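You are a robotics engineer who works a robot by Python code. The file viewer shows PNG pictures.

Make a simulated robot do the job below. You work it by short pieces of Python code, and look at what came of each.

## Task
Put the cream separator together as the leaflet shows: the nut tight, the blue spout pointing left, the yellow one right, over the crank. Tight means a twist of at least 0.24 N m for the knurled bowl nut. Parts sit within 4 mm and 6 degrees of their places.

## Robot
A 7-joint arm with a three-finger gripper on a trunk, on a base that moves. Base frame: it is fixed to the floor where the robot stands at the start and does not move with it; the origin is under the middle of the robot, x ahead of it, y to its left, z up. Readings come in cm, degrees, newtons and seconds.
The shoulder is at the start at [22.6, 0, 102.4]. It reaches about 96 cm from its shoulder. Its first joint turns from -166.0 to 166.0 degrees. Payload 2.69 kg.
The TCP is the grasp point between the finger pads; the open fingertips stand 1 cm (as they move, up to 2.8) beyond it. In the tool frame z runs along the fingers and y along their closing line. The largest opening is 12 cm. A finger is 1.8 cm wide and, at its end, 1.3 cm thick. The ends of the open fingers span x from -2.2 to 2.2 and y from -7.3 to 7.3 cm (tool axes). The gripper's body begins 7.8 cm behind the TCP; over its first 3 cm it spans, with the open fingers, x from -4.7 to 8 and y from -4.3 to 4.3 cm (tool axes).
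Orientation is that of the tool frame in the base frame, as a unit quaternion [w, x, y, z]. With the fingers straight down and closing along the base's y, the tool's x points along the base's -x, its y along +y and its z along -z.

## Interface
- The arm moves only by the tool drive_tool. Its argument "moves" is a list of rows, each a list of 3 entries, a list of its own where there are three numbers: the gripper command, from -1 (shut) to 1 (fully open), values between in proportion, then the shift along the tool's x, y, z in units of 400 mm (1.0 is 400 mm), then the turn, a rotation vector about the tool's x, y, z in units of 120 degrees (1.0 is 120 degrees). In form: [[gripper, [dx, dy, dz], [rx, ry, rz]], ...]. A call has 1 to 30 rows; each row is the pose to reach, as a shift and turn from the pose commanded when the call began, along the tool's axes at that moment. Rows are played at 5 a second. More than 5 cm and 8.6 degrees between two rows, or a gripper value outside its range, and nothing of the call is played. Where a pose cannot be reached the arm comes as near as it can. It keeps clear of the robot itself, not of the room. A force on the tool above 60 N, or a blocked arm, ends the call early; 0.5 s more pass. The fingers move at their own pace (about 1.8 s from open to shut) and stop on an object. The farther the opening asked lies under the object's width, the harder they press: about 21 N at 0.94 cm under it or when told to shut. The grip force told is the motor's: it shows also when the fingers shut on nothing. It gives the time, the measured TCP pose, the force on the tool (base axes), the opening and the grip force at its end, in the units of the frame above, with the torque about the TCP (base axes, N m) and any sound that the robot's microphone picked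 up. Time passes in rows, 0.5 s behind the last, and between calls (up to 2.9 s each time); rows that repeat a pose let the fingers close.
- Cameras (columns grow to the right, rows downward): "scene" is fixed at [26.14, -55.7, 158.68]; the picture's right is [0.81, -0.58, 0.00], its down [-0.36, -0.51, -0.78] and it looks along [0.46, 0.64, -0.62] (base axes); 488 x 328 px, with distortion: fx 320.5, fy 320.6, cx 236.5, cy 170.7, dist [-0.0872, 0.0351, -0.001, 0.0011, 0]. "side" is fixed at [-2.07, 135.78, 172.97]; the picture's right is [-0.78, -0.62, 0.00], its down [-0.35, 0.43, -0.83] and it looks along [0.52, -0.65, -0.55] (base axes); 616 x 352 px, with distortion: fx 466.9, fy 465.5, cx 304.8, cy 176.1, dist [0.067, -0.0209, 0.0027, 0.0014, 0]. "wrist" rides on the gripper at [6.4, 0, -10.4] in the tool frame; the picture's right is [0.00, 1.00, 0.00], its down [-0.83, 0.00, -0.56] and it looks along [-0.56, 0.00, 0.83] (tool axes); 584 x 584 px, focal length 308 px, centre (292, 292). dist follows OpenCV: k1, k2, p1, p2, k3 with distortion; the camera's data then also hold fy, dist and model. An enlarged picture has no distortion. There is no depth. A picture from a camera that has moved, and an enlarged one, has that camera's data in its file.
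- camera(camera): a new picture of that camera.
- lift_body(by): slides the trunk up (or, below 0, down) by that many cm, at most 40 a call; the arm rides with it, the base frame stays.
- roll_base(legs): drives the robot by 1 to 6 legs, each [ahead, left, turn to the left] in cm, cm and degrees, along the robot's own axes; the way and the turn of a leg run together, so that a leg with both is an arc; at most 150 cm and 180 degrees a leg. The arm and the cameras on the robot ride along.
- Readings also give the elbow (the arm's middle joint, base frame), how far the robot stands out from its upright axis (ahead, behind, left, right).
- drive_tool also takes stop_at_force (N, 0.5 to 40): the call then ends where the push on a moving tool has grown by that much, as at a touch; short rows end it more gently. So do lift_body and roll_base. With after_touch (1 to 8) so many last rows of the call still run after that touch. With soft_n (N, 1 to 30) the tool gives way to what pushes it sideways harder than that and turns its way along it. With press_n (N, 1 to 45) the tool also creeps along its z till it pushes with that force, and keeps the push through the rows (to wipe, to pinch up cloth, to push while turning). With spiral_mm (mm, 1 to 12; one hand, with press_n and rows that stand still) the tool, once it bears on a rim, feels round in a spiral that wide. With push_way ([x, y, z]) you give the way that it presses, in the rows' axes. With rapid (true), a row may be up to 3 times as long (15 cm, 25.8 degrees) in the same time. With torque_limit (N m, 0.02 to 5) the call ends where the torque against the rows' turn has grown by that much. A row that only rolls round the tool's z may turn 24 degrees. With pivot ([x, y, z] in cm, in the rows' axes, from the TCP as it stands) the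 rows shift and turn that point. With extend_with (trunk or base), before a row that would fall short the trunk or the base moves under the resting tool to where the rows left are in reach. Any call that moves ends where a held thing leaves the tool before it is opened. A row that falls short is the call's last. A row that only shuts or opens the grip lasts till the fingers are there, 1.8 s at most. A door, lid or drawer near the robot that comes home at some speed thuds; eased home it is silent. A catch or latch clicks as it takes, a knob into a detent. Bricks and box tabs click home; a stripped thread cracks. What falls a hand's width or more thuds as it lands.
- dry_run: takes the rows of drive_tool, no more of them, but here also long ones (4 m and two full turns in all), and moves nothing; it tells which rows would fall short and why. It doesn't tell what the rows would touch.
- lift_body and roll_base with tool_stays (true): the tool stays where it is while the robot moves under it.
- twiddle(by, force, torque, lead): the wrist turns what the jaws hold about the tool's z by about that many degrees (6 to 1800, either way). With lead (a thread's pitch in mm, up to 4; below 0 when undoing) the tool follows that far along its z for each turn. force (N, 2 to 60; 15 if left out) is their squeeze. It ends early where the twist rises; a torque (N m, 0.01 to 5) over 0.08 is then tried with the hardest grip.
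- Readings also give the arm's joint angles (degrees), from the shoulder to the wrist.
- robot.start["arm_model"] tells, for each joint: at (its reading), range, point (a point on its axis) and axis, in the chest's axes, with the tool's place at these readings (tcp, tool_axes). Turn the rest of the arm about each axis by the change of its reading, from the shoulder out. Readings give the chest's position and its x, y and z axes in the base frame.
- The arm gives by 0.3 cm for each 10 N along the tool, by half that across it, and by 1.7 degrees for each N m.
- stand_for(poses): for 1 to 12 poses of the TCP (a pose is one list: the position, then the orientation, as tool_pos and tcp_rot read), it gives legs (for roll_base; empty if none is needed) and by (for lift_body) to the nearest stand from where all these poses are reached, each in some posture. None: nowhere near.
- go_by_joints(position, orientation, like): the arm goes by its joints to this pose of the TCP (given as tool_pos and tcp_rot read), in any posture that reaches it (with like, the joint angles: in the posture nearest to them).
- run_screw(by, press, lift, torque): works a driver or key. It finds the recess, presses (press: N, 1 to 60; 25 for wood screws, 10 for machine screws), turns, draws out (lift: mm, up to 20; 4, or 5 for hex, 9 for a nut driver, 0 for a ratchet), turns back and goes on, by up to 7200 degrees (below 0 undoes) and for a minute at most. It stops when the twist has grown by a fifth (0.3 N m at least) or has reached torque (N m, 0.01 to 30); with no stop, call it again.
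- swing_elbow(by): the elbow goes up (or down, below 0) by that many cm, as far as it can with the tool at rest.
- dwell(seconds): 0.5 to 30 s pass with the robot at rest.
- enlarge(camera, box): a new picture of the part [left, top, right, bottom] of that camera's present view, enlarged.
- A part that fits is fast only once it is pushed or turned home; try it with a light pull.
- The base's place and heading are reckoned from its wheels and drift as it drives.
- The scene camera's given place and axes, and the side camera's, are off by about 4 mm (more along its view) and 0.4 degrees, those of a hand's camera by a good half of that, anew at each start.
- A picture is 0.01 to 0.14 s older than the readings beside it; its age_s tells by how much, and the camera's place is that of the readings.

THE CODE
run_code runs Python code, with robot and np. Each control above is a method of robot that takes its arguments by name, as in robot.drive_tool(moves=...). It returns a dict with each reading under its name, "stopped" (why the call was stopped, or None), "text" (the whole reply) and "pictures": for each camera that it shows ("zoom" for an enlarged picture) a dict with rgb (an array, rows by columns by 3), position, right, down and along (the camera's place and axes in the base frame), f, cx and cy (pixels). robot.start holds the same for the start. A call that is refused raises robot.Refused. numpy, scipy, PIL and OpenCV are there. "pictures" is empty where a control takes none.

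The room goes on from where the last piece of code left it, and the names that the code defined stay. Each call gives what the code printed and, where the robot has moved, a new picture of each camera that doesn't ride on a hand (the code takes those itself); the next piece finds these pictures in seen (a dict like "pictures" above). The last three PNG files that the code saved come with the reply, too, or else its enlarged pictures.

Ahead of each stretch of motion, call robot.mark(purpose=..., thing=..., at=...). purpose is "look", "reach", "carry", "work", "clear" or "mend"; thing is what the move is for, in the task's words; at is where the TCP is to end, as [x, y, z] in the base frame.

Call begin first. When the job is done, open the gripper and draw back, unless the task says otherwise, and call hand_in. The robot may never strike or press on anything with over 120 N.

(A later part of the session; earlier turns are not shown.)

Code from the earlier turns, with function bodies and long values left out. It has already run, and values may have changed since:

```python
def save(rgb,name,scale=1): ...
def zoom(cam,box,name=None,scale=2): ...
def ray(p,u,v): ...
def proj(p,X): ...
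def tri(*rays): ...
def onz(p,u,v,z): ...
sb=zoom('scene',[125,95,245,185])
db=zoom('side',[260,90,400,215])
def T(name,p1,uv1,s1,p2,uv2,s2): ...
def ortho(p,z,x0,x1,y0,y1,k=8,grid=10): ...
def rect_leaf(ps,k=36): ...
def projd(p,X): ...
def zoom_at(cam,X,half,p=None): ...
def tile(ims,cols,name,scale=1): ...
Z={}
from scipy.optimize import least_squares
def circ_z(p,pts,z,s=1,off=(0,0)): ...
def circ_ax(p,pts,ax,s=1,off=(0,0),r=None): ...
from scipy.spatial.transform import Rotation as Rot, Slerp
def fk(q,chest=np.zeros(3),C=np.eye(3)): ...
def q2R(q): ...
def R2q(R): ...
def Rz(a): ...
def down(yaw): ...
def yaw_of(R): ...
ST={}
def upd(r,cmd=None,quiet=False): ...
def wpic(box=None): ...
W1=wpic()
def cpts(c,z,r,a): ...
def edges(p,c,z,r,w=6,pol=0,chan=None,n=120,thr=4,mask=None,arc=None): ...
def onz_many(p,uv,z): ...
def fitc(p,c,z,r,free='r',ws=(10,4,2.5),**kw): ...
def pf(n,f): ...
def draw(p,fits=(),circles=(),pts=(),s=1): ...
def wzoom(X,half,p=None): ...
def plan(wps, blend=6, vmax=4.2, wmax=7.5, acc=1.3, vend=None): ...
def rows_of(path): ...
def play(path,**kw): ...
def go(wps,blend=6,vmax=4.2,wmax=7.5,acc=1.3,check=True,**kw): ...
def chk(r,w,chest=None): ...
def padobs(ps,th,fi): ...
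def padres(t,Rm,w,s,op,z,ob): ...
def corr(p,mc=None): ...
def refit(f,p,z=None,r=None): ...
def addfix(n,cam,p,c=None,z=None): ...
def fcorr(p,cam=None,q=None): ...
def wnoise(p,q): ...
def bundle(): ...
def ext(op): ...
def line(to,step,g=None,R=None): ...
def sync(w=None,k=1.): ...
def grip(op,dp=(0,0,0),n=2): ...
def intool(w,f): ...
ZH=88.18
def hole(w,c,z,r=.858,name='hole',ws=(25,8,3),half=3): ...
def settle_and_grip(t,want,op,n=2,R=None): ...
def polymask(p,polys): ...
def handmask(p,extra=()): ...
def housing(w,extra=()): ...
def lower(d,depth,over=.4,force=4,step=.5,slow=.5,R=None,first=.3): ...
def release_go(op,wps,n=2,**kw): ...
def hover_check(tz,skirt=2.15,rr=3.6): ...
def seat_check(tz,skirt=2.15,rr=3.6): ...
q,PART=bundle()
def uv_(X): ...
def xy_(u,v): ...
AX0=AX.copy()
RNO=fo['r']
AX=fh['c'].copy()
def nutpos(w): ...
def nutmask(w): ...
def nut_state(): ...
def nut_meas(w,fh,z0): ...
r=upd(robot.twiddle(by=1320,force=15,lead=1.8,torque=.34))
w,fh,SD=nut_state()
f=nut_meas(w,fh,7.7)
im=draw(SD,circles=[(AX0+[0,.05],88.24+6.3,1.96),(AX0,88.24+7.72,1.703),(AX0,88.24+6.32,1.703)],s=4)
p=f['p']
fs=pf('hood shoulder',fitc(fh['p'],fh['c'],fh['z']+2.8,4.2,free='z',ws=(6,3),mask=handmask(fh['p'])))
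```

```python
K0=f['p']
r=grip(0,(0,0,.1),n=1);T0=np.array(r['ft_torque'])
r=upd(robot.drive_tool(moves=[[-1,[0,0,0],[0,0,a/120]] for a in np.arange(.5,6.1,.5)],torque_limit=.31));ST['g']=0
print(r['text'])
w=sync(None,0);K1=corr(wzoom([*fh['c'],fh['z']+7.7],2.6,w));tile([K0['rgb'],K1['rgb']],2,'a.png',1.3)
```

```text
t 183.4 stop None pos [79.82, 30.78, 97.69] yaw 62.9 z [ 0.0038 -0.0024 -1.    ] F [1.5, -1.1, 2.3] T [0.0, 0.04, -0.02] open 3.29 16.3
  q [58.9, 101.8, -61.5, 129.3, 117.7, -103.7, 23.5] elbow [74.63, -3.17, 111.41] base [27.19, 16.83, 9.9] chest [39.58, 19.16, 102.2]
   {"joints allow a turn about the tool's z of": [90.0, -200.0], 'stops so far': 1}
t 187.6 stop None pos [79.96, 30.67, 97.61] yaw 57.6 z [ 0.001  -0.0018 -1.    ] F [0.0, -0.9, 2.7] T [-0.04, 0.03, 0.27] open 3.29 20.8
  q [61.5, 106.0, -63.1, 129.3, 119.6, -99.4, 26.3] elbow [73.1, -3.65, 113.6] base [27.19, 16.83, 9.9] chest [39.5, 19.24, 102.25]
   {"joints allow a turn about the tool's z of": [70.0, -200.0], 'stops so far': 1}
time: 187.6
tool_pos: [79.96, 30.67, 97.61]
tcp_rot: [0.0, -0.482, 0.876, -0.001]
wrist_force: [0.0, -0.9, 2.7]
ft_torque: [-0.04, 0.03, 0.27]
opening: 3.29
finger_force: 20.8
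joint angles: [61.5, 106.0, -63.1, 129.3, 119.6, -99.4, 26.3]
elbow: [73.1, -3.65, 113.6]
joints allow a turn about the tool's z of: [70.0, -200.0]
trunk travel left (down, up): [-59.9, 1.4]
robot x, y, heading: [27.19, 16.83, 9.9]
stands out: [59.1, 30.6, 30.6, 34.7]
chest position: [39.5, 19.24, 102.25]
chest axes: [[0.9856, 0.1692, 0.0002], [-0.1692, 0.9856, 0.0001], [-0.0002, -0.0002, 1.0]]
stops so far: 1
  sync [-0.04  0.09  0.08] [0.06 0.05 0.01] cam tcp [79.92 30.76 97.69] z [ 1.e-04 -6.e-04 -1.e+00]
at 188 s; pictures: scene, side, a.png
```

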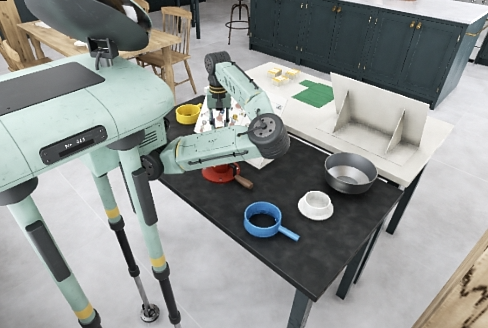

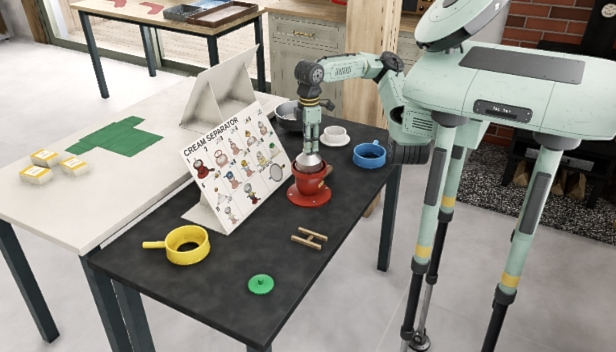

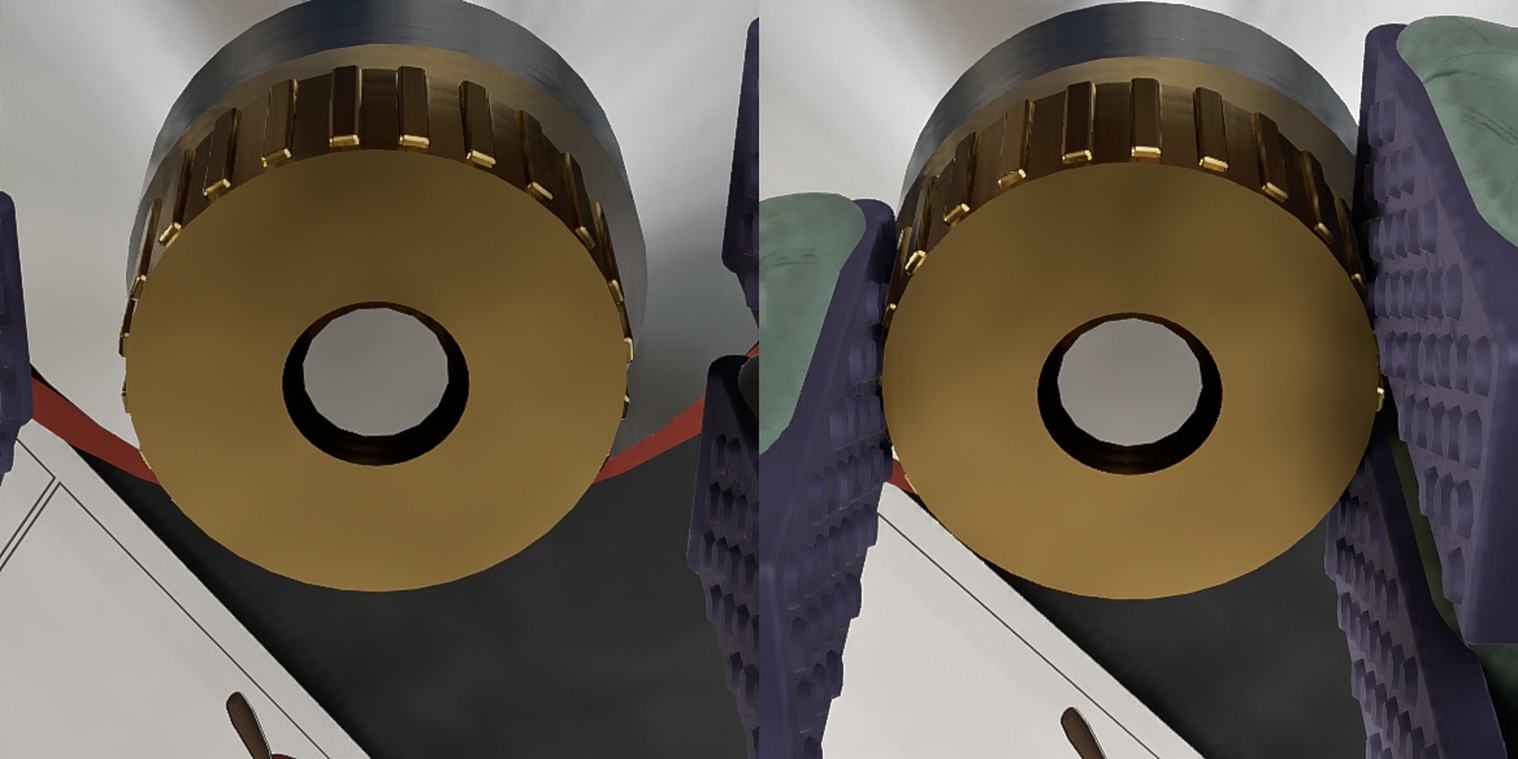

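```python
def jac(q,chest,C):
    p,R,pts=fk(q,chest,C);J=np.zeros((6,7))
    for i in range(7):
        d=np.zeros(7);d[i]=.01;p2,R2,_=fk(q+d,chest,C);J[:3,i]=(p2-p)/.01;J[3:,i]=Rot.from_matrix(R2@R.T).as_rotvec()/.01
    return p,R,pts,J
def simik(path,q=None,every=3):
    r=ST['r'];q=np.array(r['joint angles'] if q is None else q,float);chest=np.array(r['chest position']);C=np.array(r['chest axes']).T
    for k,(pt,Rt,g) in enumerate(path):
        for it in range(4):
            p,R,pts,J=jac(q,chest,C);e=np.r_[pt-p,Rot.from_matrix(Rt@R.T).as_rotvec()];q=q+np.linalg.pinv(J)@e*(.5 if it<2 else 1)
        if every and (k%every==0 or k==len(path)-1): print(k,pt.round(0),'yaw %.0f'%yaw_of(Rt),q.round(0),'elbow',fk(q,chest,C)[2][3].round(0))
    return q
simik([(np.array([79.87,30.74,98.2]),down(y),0) for y in np.linspace(92,12.4,9)],[64,111.3,-64.3,128.7,122.6,-95,-11.5],8)
def odo(X): X=np.array(X,float);X[:2]=X[:2]-AX0+AX;return X
AX=np.array([79.89,30.8])
w1=corr(W1)
tipB,e=tri(ray(fcorr(Z['blue']),673/1.5,388/1.5),ray(fcorr(Z['blue2']),(1438-924)/1.5,123/1.5),ray(w1,160/1.5,326/1.5));CB=PART['blue'][:3]
print(tipB,e,np.linalg.norm(tipB[:2]-CB[:2]),np.degrees(np.arctan2(*(tipB-CB)[1::-1])))
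def axis_pt(p,u,v,c,az):
    o,d=ray(p,u,v);n=np.array([-np.sin(np.radians(az)),np.cos(np.radians(az)),0]);X=o+d*((c-o)@n)/(d@n);return np.linalg.norm(X[:2]-c[:2]).round(2),X[2].round(2)
AZB=np.degrees(np.arctan2(*(tipB-CB)[1::-1]));pB=fcorr(Z['blue'])
print(axis_pt(pB,490/1.5,283/1.5,CB,AZB),axis_pt(pB,673/1.5,388/1.5,CB,AZB),'dia',58/1.5*np.linalg.norm(tipB-pB['position'])/pB['f'])
CY=PART['yellow'][:3];tipY=T('yel tip',fcorr(Z['yellow']),(583,619-529.5),1.5,fcorr(Z['yellow2']),(964-924,807-529.5),1.5);AZY=np.degrees(np.arctan2(*(tipY-CY)[1::-1]));print(AZY,np.linalg.norm(tipY[:2]-CY[:2]))
b1=T('bolt',fcorr(sb),(793,666),2.5,fcorr(db),(528,633),2);b2=T('bolt2',fcorr(sb),(934,762),2.5,fcorr(db),(598,554),2);print(np.degrees(np.arctan2(*(b1-b2)[1::-1])))
```

```text
0 [80. 31. 98.] yaw 92 [ 64. 111. -64. 129. 122. -95. -11.] elbow [ 71.  -4. 117.]
8 [80. 31. 98.] yaw 12 [ 73. 130. -70. 129. 133. -79.  56.] elbow [ 64.  -2. 126.]
[ 80.78447135 -14.41212403  77.5728871 ] [np.float64(0.011135062809791598), np.float64(0.059776567732684034), np.float64(0.0671642506654872)] 13.54723620353808 -70.69328069863252
(np.float64(6.77), np.float64(78.17)) (np.float64(13.54), np.float64(77.59)) dia 1.9479297681502177
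yel tip [102.54  83.33  77.48] [0.05 0.05]
32.90164662304319 13.6825102622562
bolt [75.45 34.45 77.34] [0. 0.]
bolt2 [77.02 25.17 77.33] [0.06 0.06]
99.61097968188187
at 188 s; pictures: none, as the robot has not moved
```

```python
def dirv(a): return np.array([np.cos(np.radians(a)),np.sin(np.radians(a))])
GB=odo(CB)[:2]+9.0*dirv(AZB);c=ST['cp'];print(GB)
g0=ST['g'];ST['g']=4.8
wpsB=[((c[0],c[1],101.5),down(57.6),4.8),((83,5,96),down(10),4.),((*GB,90),down(AZB+15),4.),((*GB,84),down(AZB),4.)]
path=plan(wpsB,blend=[1.8,6,3]);ST['g']=g0
q1=simik(path)
print(robot.dry_run(moves=rows_of(path))['text'])
PB=AX+9*dirv(99.8)
sv=dict(ST);ST['cp']=np.r_[GB,79.4];ST['cR']=down(AZB)
path2=plan([((*GB,92),down(AZB+10)),((78,10,101),down(10)),((*PB,101),down(99.8)),((*PB,91.4),down(99.8))]);ST.update(sv)
q2=simik(path2,simik([(np.r_[GB,79.4],down(AZB),0)],q1))
```

```text
[78.34638576 -9.87710306]
0 [80. 31. 99.] yaw 58 [  61.  107.  -62.  128.  121. -100.   26.] elbow [ 73.  -4. 114.]
3 [ 81.  23. 100.] yaw 44 [  74.  105.  -59.  128.  121. -104.   28.] elbow [ 67.  -9. 113.]
6 [82. 11. 97.] yaw 22 [  91.   99.  -63.  126.  114. -106.   29.] elbow [ 58. -13. 109.]
9 [82.  2. 95.] yaw 0 [ 101.   96.  -67.  123.  108. -106.   35.] elbow [ 52. -15. 107.]
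12 [81. -2. 93.] yaw -22 [ 107.   96.  -70.  121.  106. -104.   49.] elbow [ 48. -15. 107.]
15 [79. -8. 91.] yaw -44 [ 113.   95.  -74.  119.  102. -102.   61.] elbow [ 45. -15. 106.]
18 [ 78. -10.  86.] yaw -65 [116.  93. -80. 118.  97. -98.  78.] elbow [ 43. -15. 105.]
20 [ 78. -10.  84.] yaw -71 [116.  91. -83. 119.  95. -96.  84.] elbow [ 43. -15. 104.]
every row is in reach
0 [ 78. -10.  79.] yaw -71 [116.  88. -88. 120.  89. -93.  84.] elbow [ 43. -15. 101.]
0 [ 78. -10.  80.] yaw -70 [116.  89. -87. 120.  91. -94.  83.] elbow [ 43. -15. 102.]
3 [78. -9. 90.] yaw -61 [ 115.   95.  -75.  118.  102. -100.   76.] elbow [ 43. -14. 106.]
6 [78. -4. 94.] yaw -38 [ 112.   97.  -69.  122.  108. -104.   61.] elbow [ 45. -15. 108.]
9 [78.  2. 98.] yaw -16 [ 106.   99.  -62.  126.  114. -107.   52.] elbow [ 48. -15. 109.]
12 [78.  9. 99.] yaw 6 [  98.  100.  -57.  129.  119. -108.   42.] elbow [ 53. -14. 110.]
15 [ 78.  16. 101.] yaw 28 [  88.  101.  -54.  131.  123. -108.   34.] elbow [ 59. -13. 111.]
18 [ 78.  23. 101.] yaw 50 [  74.  103.  -54.  131.  124. -106.   26.] elbow [ 67.  -9. 113.]
21 [ 78.  31. 101.] yaw 72 [  59.  105.  -57.  128.  123. -105.   16.] elbow [ 74.  -3. 113.]
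24 [78. 37. 99.] yaw 94 [  47.  104.  -61.  126.  119. -104.    2.] elbow [ 79.   3. 112.]
27 [78. 40. 92.] yaw 100 [ 43.  99. -70. 129. 110. -99.  -1.] elbow [ 81.   4. 109.]
28 [78. 40. 91.] yaw 100 [ 43.  98. -72. 130. 108. -98.  -1.] elbow [ 81.   4. 109.]
at 188 s; pictures: scene, side
```

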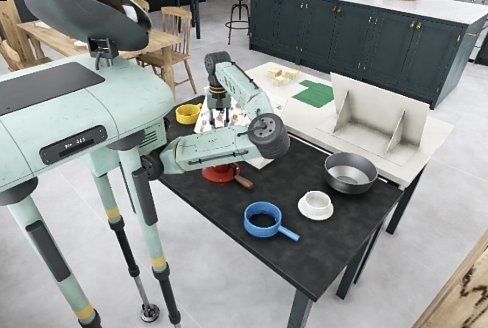

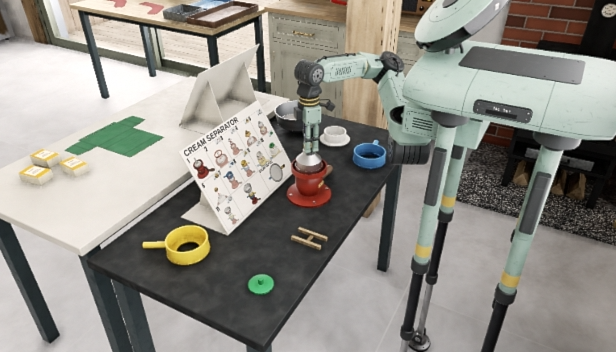

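```python
La=fcorr(zoom('scene',[0,100,300,328]));Lb=fcorr(zoom('side',[340,60,616,352]))
r=ST['r'];C=np.array(r['chest axes']).T;B0=np.r_[r['robot x, y, heading'][:2],0]+np.r_[AX0-AX,0]
def legline(x,y): return [B0+C@[x,y,z] for z in (0,30,60,90,102,115)]
pts=legline(11,15)+legline(11,-15)+[B0+C@[22.6,0,102.3]]
save(draw(La,pts=pts,s=2.5),'a.png');save(draw(Lb,pts=pts,s=2.5),'b.png')
```

```text
at 188 s; pictures: a.png, b.png
```

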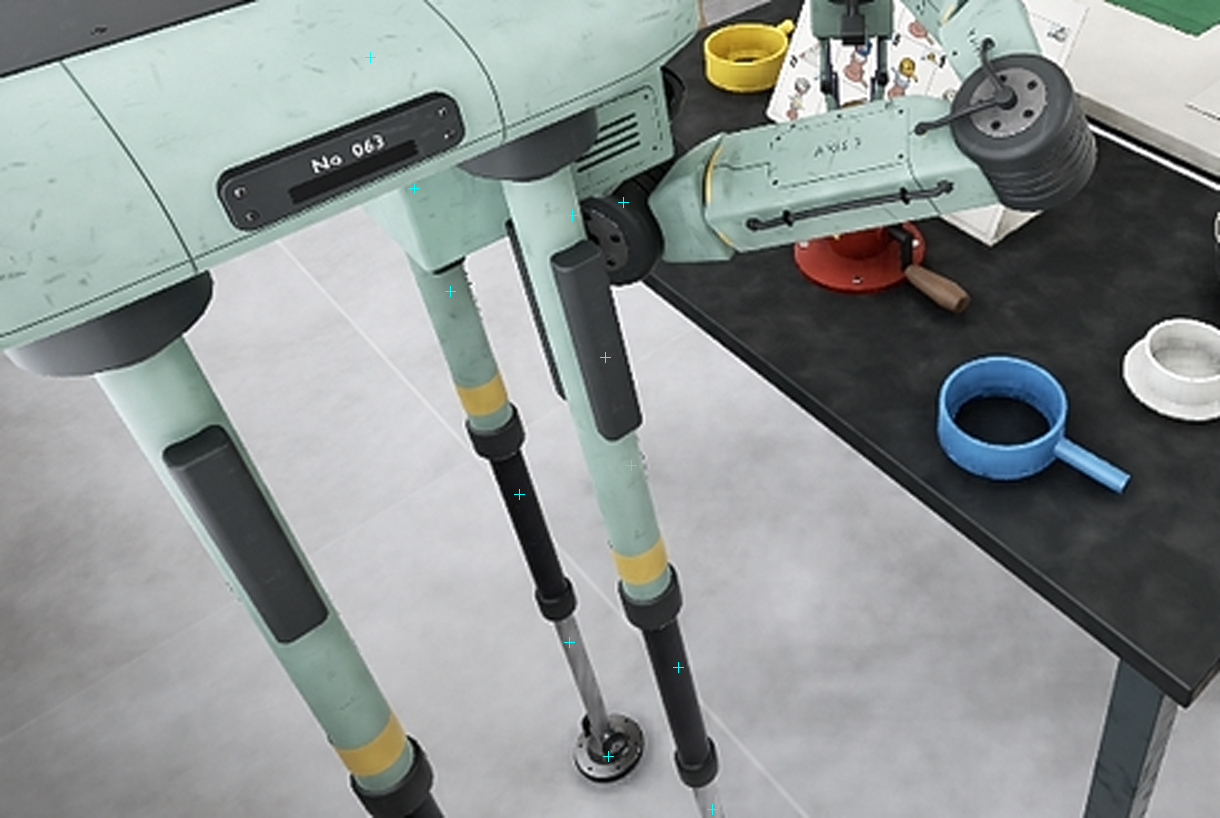

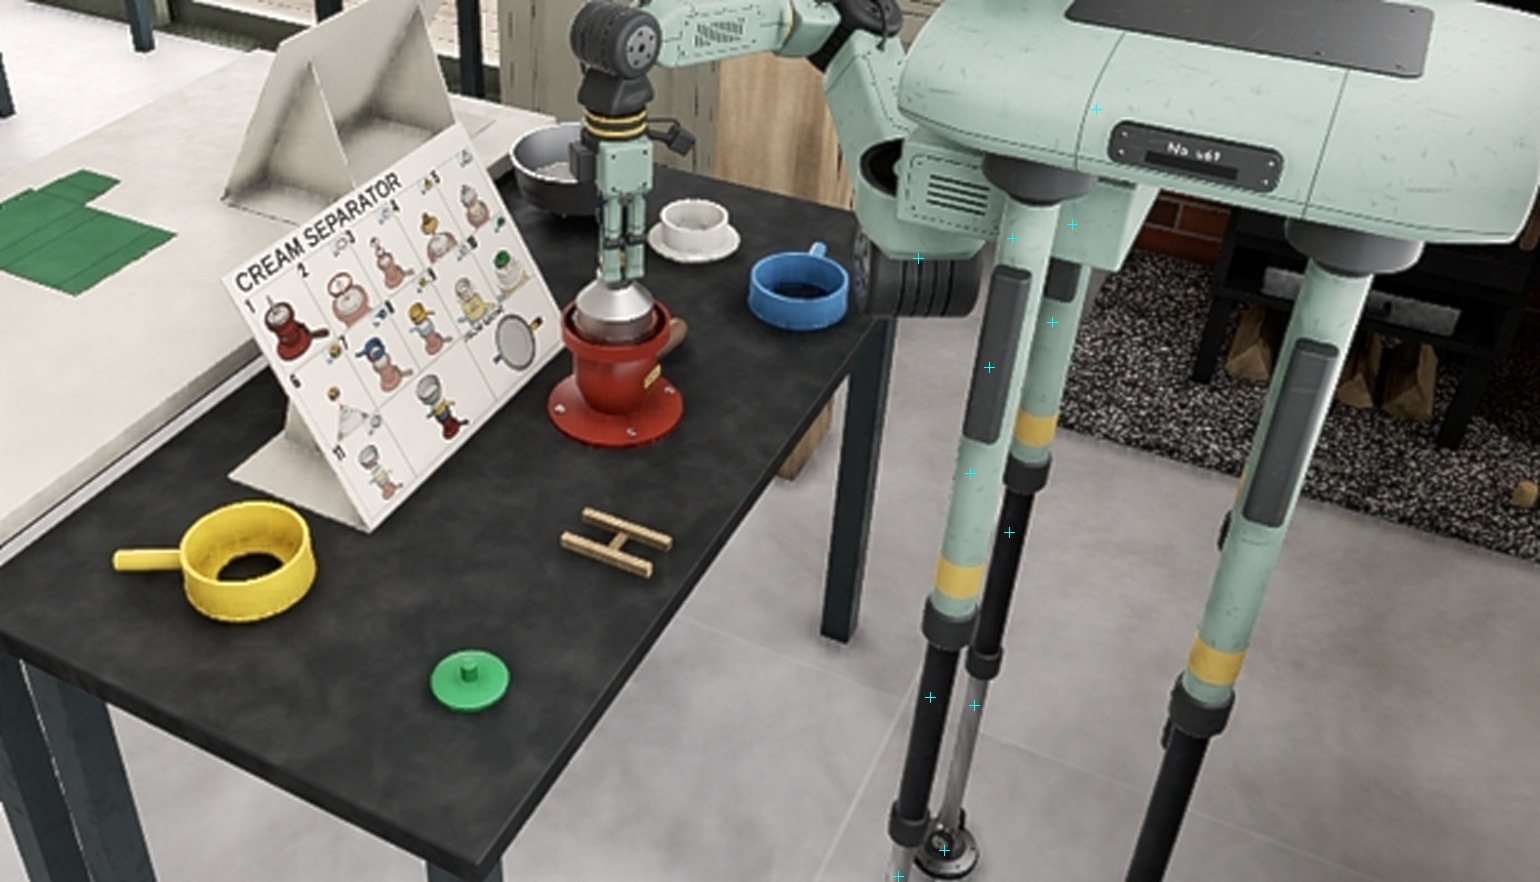

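```python
for back in (0,2,4,6,9,12):
    e=np.r_[GB-back*dirv(9.8),79.4]
    print(back,simik(path+[(e,down(AZB),4)],every=0).round(0),robot.dry_run(moves=rows_of(path+[(e,down(AZB),4)]))['text'])
```

```text
0 [116.  88. -88. 120.  89. -93.  84.] every row is in reach
2 [120.  88. -88. 122.  89. -93.  82.] every row is in reach
4 [123.  88. -88. 124.  89. -93.  81.] would fall short: row 22 (row 22: the arm would meet the robot's body; short by 4.1 cm and 0.0 degrees; another posture of the arm reaches the last pose; with extend_with the robot looks for a place from which the rows are in reach)
6 [126.  88. -88. 125.  89. -93.  79.] would fall short: row 22 (row 22: the arm would meet the robot's body; short by 5.9 cm and 0.0 degrees; another posture of the arm reaches the last pose; with extend_with the robot looks for a place from which the rows are in reach)
9 [132.  87. -87. 128.  89. -94.  76.] would fall short: row 22 (row 22: the arm would meet the robot's body; short by 8.7 cm and 0.0 degrees; another posture of the arm reaches the last pose; with extend_with the robot looks for a place from which the rows are in reach)
12 [137.  87. -87. 130.  89. -94.  73.] would fall short: row 22 (row 22: the arm would meet the robot's body; short by 11.5 cm and 0.0 degrees; another posture of the arm reaches the last pose; with extend_with the robot looks for a place from which the rows are in reach)
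at 188 s; pictures: scene, side
```

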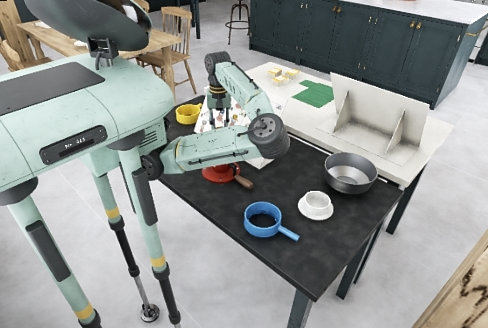

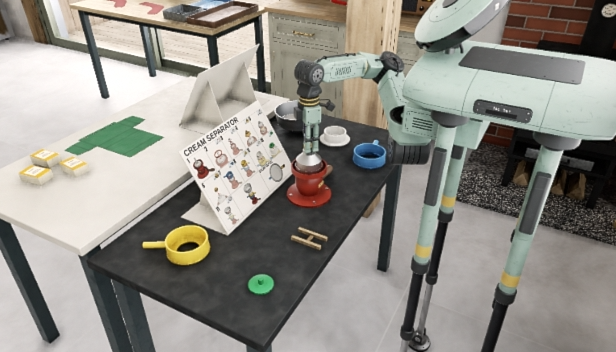

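```python
robot.mark(purpose='clear',thing='knurled bowl nut',at=list(ST['p']))
r=grip(4.8,n=1);w=sync(None,.7)
robot.mark(purpose='reach',thing='blue spout',at=[*GB,79.4])
r=go(wpsB,blend=[1.8,6,3])
w=sync(None,.5)
CBo=odo(CB);fB=pf('blue',fitc(w,CBo,CBo[2],5.67,free='z',pol=1,ws=(8,4,2),mask=handmask(w)))
save(draw(w,[fB],pts=[odo(tipB),[*GB,78]],s=1.8),'a.png')
tile([zoom_at('scene',[*CB[:2],81],8)['rgb'],zoom_at('side',[*AX0,94],4)['rgb']],2,'b.png',1.4)
```

```text
t 188.1 stop None pos [79.98, 30.71, 97.57] yaw 57.1 z [ 0.  0. -1.] F [0.5, -0.4, -0.7] T [-0.01, 0.03, -0.03] open 4.85 0.0
  q [61.5, 106.1, -63.2, 129.3, 119.6, -99.3, 26.7] elbow [73.1, -3.65, 113.6] base [27.19, 16.83, 9.9] chest [39.5, 19.25, 102.24]
   {'mean force': [0.37, -0.28, 1.0], "joints allow a turn about the tool's z of": [70.0, -200.0], 'stops so far': 1}
  sync [-0.03  0.17  0.1 ] [ 0.09  0.02 -0.52] cam tcp [79.93 30.84 97.71] z [ 6.e-04 -2.e-04 -1.e+00]
t 192.6 stop None pos [77.91, -9.94, 84.03] yaw -71.0 z [-4.4e-03  7.0e-04 -1.0e+00] F [-0.3, 0.7, -0.6] T [0.0, -0.01, 0.01] open 3.94 0.1
  q [117.4, 101.2, -87.9, 119.4, 100.9, -86.4, 82.7] elbow [42.19, -13.96, 109.21] base [27.19, 16.83, 9.9] chest [39.6, 19.16, 101.96]
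   {"joints allow a turn about the tool's z of": [90.0, -250.0], 'stops so far': 1}
  sync [-0.2  -0.01 -0.07] [ 0.16  0.17 -0.43] cam tcp [78.15 -9.88 83.93] z [-0.003   0.0029 -1.    ]
blue c [75.59 -1.48] z 80.49 r 5.670 n 61 rms 0.007
at 193 s; pictures: scene, side, a.png, b.png
```

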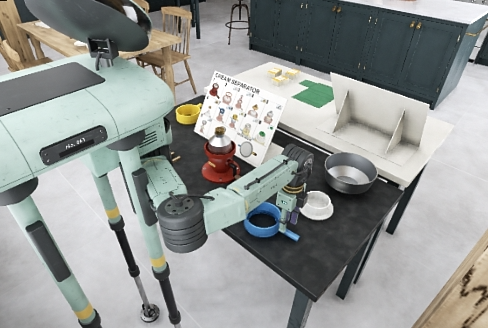

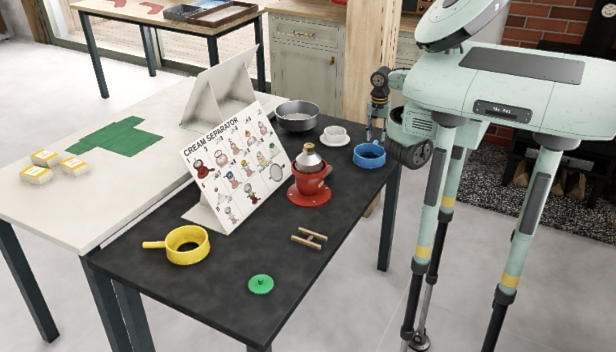

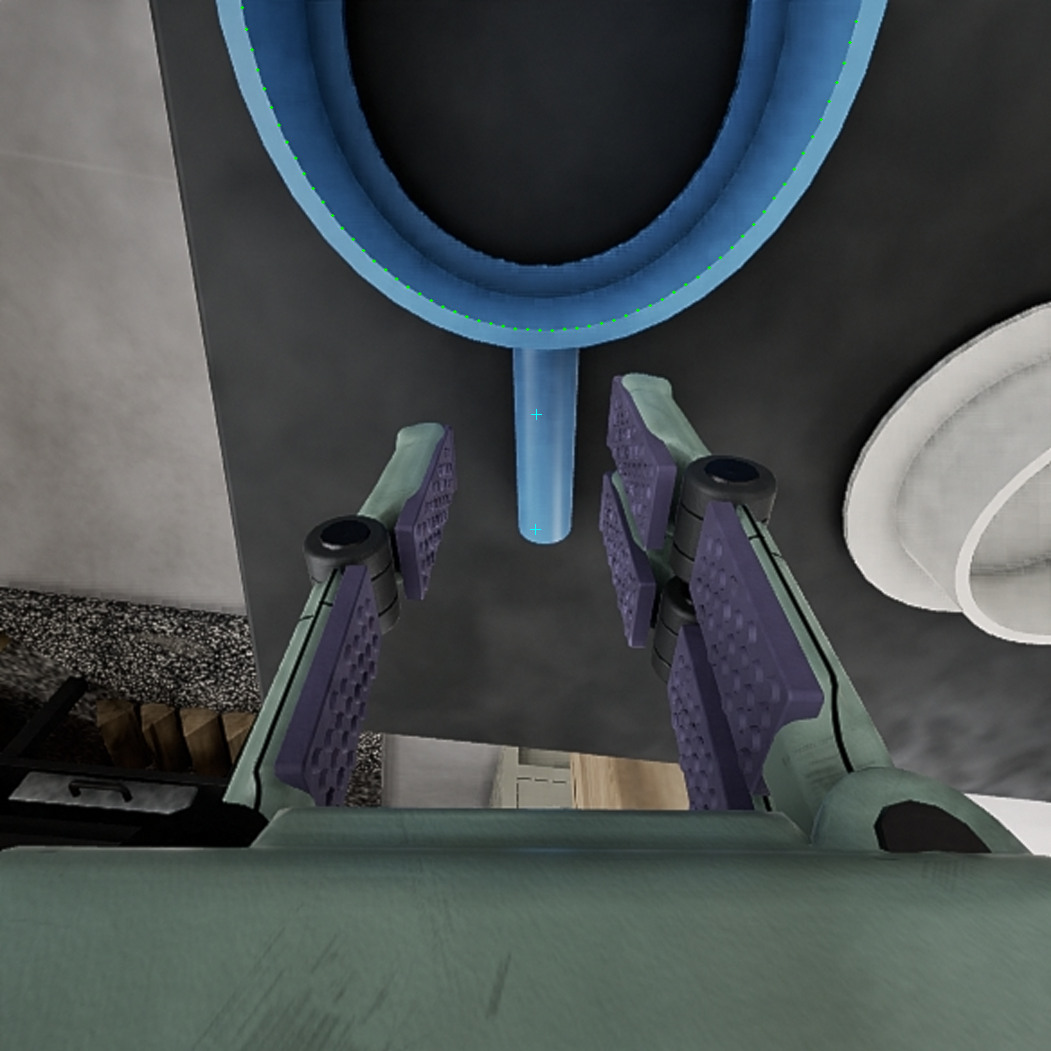

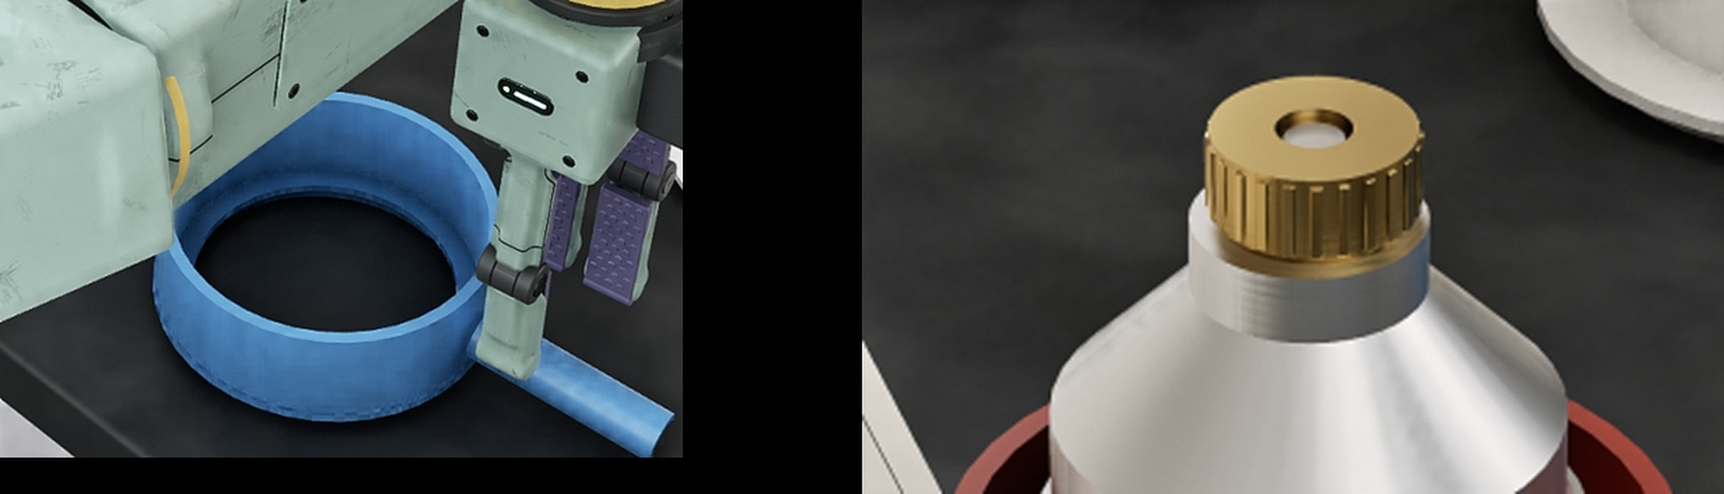

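```python
a=onz(w,546/1.8,352/1.8,78.1);b=onz(w,545/1.8,528/1.8,77.55);az=np.degrees(np.arctan2(*(b[:2]-fB['c'])[::-1]));print(a,b,az,np.degrees(np.arctan2(*(b-a)[1::-1])))
sync(w,.8)
g=np.r_[fB['c']+8.9*dirv(az),fB['z']-1.25];t=ST['cp']+g-w['cp']
path=plan([(t+[0,0,2.5],down(az)),(t,down(az))],blend=1,vmax=2,acc=.7);path+=[path[-1]]+[(t,down(az),0)]*2
r=play(path)
w=sync(None,0);fB2=pf('blue',fitc(w,fB['c'],fB['z'],5.67,free='z',pol=1,ws=(8,4,2),mask=handmask(w),n=240));print(intool(w,fB2));WB0=w
tile([draw(w,[fB2]),zoom_at('scene',[*CB[:2],80],8)['rgb']],2,'a.png',1.4)
```

```text
[77.95112962 -7.93927547 78.1       ] [ 80.16447166 -14.02450942  77.55      ] -69.9806598390538 -70.01248870433984
  sync [-0.1  -0.   -0.04] [ 0.08  0.09 -0.22] cam tcp [78.15 -9.88 83.93] z [-0.003   0.0029 -1.    ]
t 195.0 stop None pos [78.55, -9.74, 79.33] yaw -70.0 z [ 0.0049 -0.0034 -1.    ] F [0.6, 0.7, 0.2] T [0.03, 0.0, 0.02] open 1.89 21.0
  q [116.1, 98.0, -93.6, 119.8, 94.9, -82.8, 83.0] elbow [42.89, -14.39, 106.94] base [27.19, 16.83, 9.9] chest [39.61, 19.3, 102.23]
   {'mean force': [0.07, 0.07, -0.02], "joints allow a turn about the tool's z of": [90.0, -250.0], 'stops so far': 1}
  sync [0.06 0.12 0.03] [-0.23 -0.22  0.02] cam tcp [78.72 -9.72 79.27] z [ 0.0039 -0.0041 -1.    ]
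blue c [75.66 -1.41] z 80.49 r 5.670 n 100 rms 0.006
[ 8.84614129 -0.02440287 -1.26305658]
at 195 s; pictures: scene, side, a.png
```

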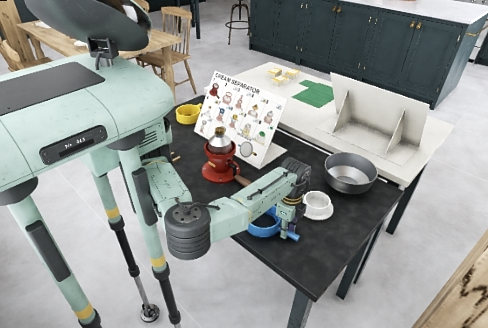

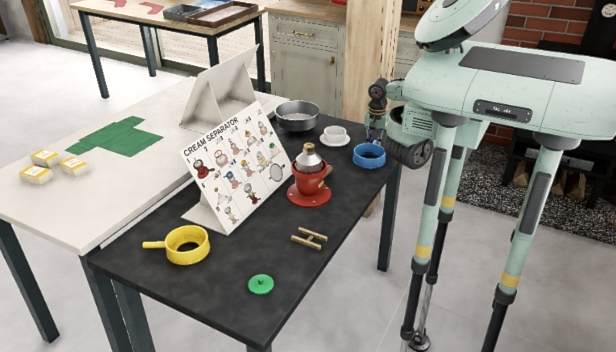

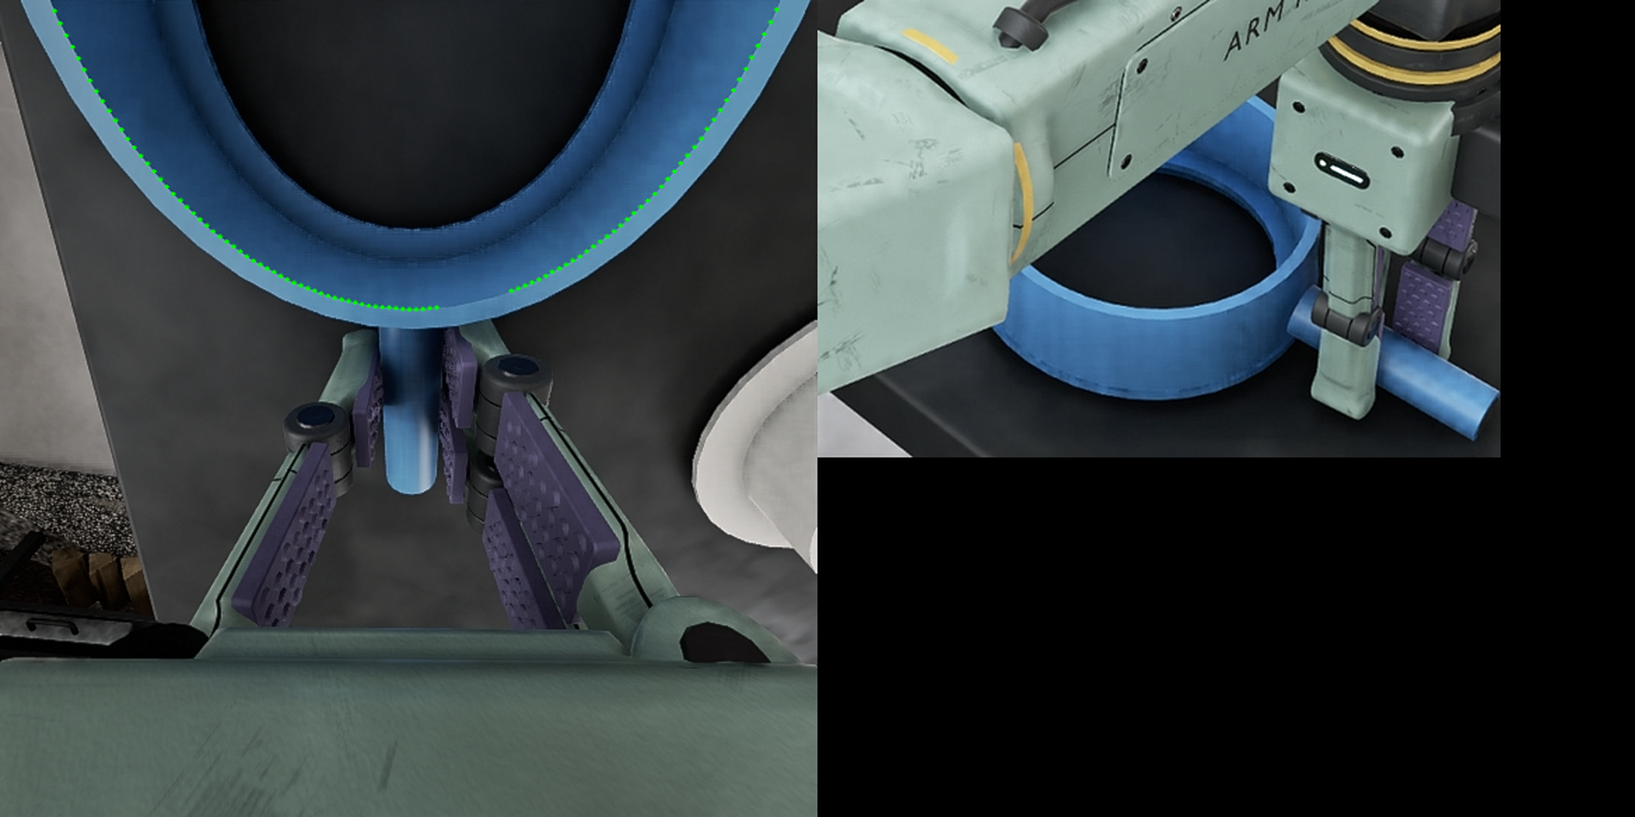

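```python
robot.mark(purpose='carry',thing='blue spout',at=[*(AX+8.85*dirv(99.8)),91])
def fit3d(fs,c0,n0=(0,0)):
    # fs: list of (picture, edge points, radius, offset along the axis); returns centre and axis
    def res(q):
        n=np.array([q[3],q[4],1.]);n/=np.linalg.norm(n);e=[]
        for p,E,rr,dz in fs:
            d=np.array(p['along'])+np.outer((E[:,0]-p['cx'])/p['f'],p['right'])+np.outer((E[:,1]-p['cy'])/p['f'],p['down']);o=np.array(p['position']);c=q[:3]+dz*n
            X=o+d*(((c-o)@n)/(d@n))[:,None];e.append(np.linalg.norm(X-c,axis=1)-rr)
        return np.concatenate(e)
    s=least_squares(res,[*c0,*n0],loss='soft_l1',f_scale=.02);print('3d centre',s.x[:3].round(2),'tilt deg',np.degrees(s.x[3:]).round(2),'rms %.3f'%np.std(s.fun));return s.x
BT=intool(w,fB2);c=ST['cp']
r=go([((c[0],c[1],86),down(az))],vmax=3,acc=.9)
w=sync(None,.3);X=w['cp']+w['cR']@BT;f=pf('blue',fitc(w,X,X[2],5.67,free='z',pol=1,ws=(8,4,3),mask=handmask(w),n=240));print(intool(w,f))
fit3d([(w,f['E'],5.67,0)],X);fit3d([(WB0,fB2['E'],5.67,0)],[*fB2['c'],fB2['z']])
tile([draw(w,[f]),zoom_at('scene',[*CB[:2],85],9)['rgb']],2,'a.png',1.4)
```

```text
t 196.3 stop None pos [78.51, -9.72, 86.05] yaw -70.0 z [ 0.0054 -0.0062 -1.    ] F [-0.3, 0.3, -1.9] T [-0.1, -0.02, 0.0] open 1.89 20.4
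  q [117.1, 102.8, -85.7, 118.8, 102.9, -87.4, 81.8] elbow [42.41, -13.66, 110.39] base [27.19, 16.83, 9.9] chest [39.61, 19.3, 102.19]
   {"joints allow a turn about the tool's z of": [80.0, -250.0], 'stops so far': 1}
  sync [-0.16  0.12  0.07] [-0.38 -0.32 -0.06] cam tcp [78.5  -9.72 86.07] z [ 0.0057 -0.0066 -1.    ]
blue c [75.46 -1.41] z 87.26 r 5.670 n 100 rms 0.006
[ 8.83960586 -0.01865493 -1.26519952]
3d centre [75.46 -1.4  87.26] tilt deg [-0.08  0.15] rms 0.006
3d centre [75.66 -1.42 80.49] tilt deg [-0.11 -0.2 ] rms 0.006
at 196 s; pictures: scene, side, a.png
```

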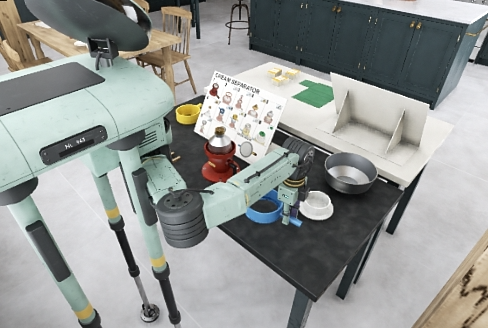

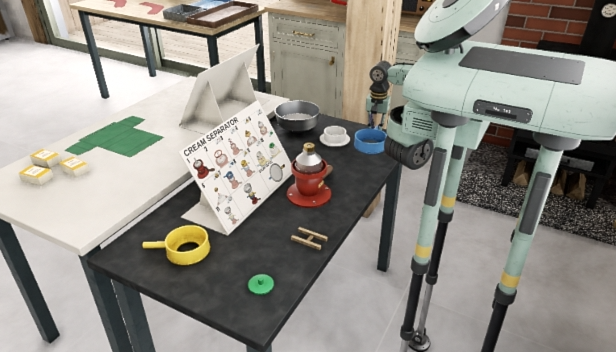

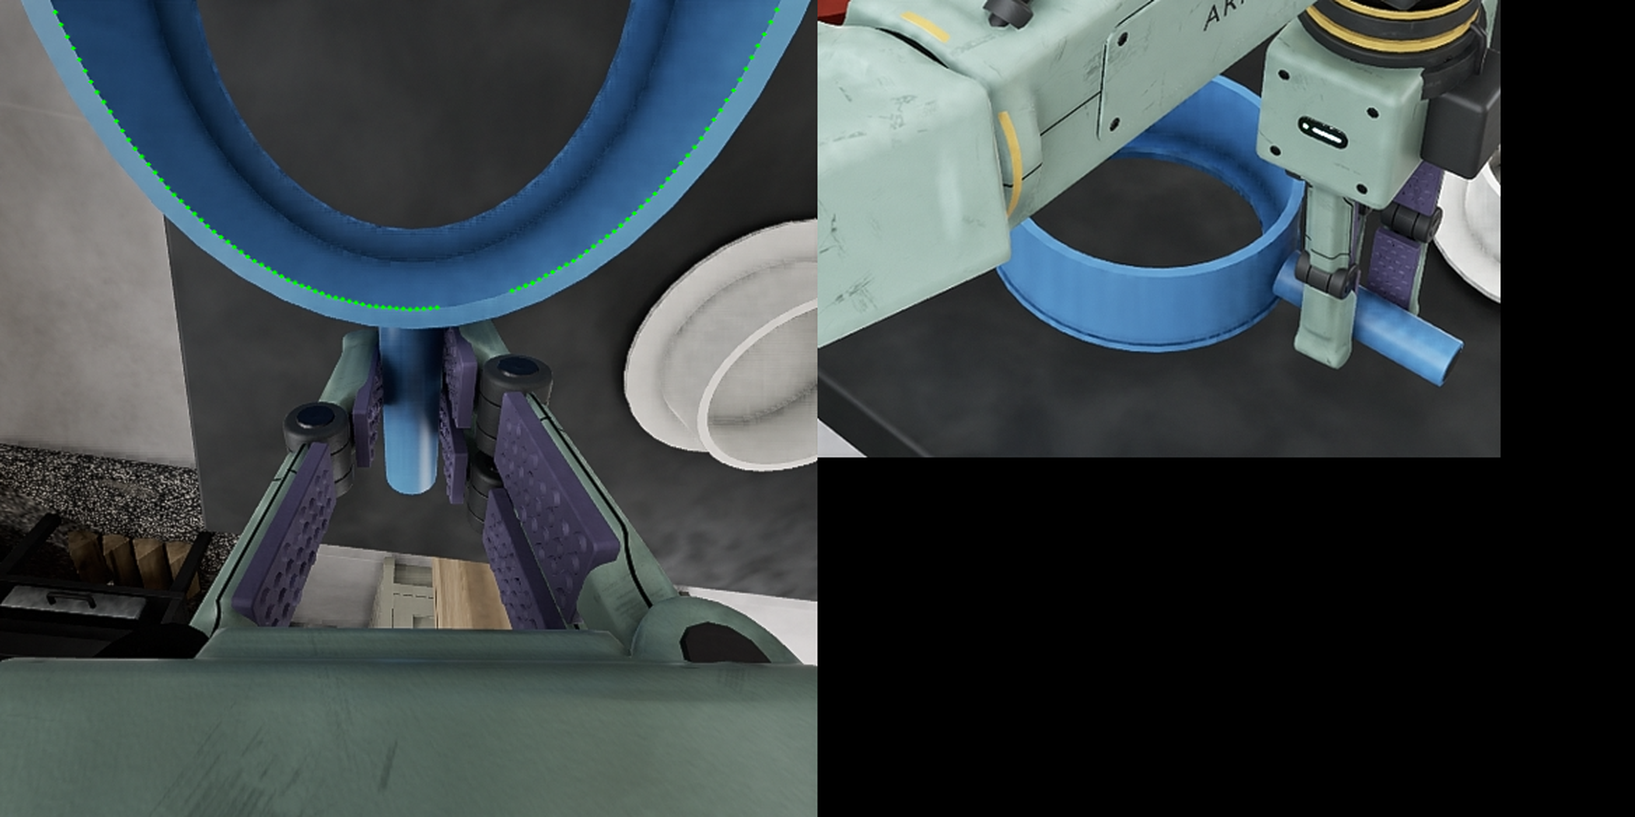

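```python
sync(w,.8);RB=Rz(99.8-yaw_of(ST['cR']))@ST['cR'];PB=AX-(RB@(BT+[0,0,4.4]))[:2];print(PB)
wps=[((80,-7,97),Rz(-135)@RB),((82,14,101.8),Rz(-70)@RB),((*PB,101.8),RB),((*PB,96),RB)]
r=go(wps,blend=[4,6,2])
w=sync(None,.5);X=w['cp']+w['cR']@BT;f=pf('blue',fitc(w,X,X[2],5.67,free='z',pol=1,ws=(8,4,3),mask=handmask(w),n=240));print(intool(w,f));b3=fit3d([(w,f['E'],5.67,0)],X)
fs=pf('hood shoulder',fitc(w,AX+[0,.08],ZH+2.8,4.2,free='z',ws=(8,4,2),mask=handmask(w),n=240))
fn=pf('nut',fitc(w,AX,ZH+7.77,RNO,free='none',ws=(8,4,2),n=240))
SD=fcorr(zoom_at('side',[*AX0,92.5],7))
tile([draw(w,[f,fs,fn],s=1.3),draw(SD,s=1.5)],2,'a.png')
```

```text
sync [-0.11  0.08  0.05] [-0.26 -0.23 -0.05] cam tcp [78.5  -9.72 86.07] z [ 0.0057 -0.0066 -1.    ]
[78.37234818 39.49247632]
t 202.2 stop None pos [78.36, 39.38, 96.12] yaw 99.7 z [-0.0051  0.0095 -0.9999] F [-0.5, 0.2, -1.3] T [0.06, 0.02, 0.02] open 1.82 20.6
  q [46.9, 109.0, -68.4, 126.9, 118.4, -94.2, -5.1] elbow [78.24, 3.19, 114.79] base [27.19, 16.83, 9.9] chest [39.6, 19.28, 102.01]
   {"joints allow a turn about the tool's z of": [180.0, -170.0], 'stops so far': 1}
  sync [-0.11 -0.09  0.11] [ 0.14  0.23 -0.02] cam tcp [78.26 39.41 96.11] z [-0.0077  0.0089 -0.9999]
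blue c [79.77 30.69] z 97.29 r 5.670 n 100 rms 0.006
[ 8.83724164e+00  1.57806411e-03 -1.26192625e+00]
3d centre [79.78 30.68 97.28] tilt deg [ 0.14 -0.17] rms 0.006
hood shoulder c [79.78 31.01] z 91.00 r 4.200 n 131 rms 0.006
nut c [79.81 30.86] z 95.95 r 1.703 n 77 rms 0.017
at 202 s; pictures: scene, side, a.png
```

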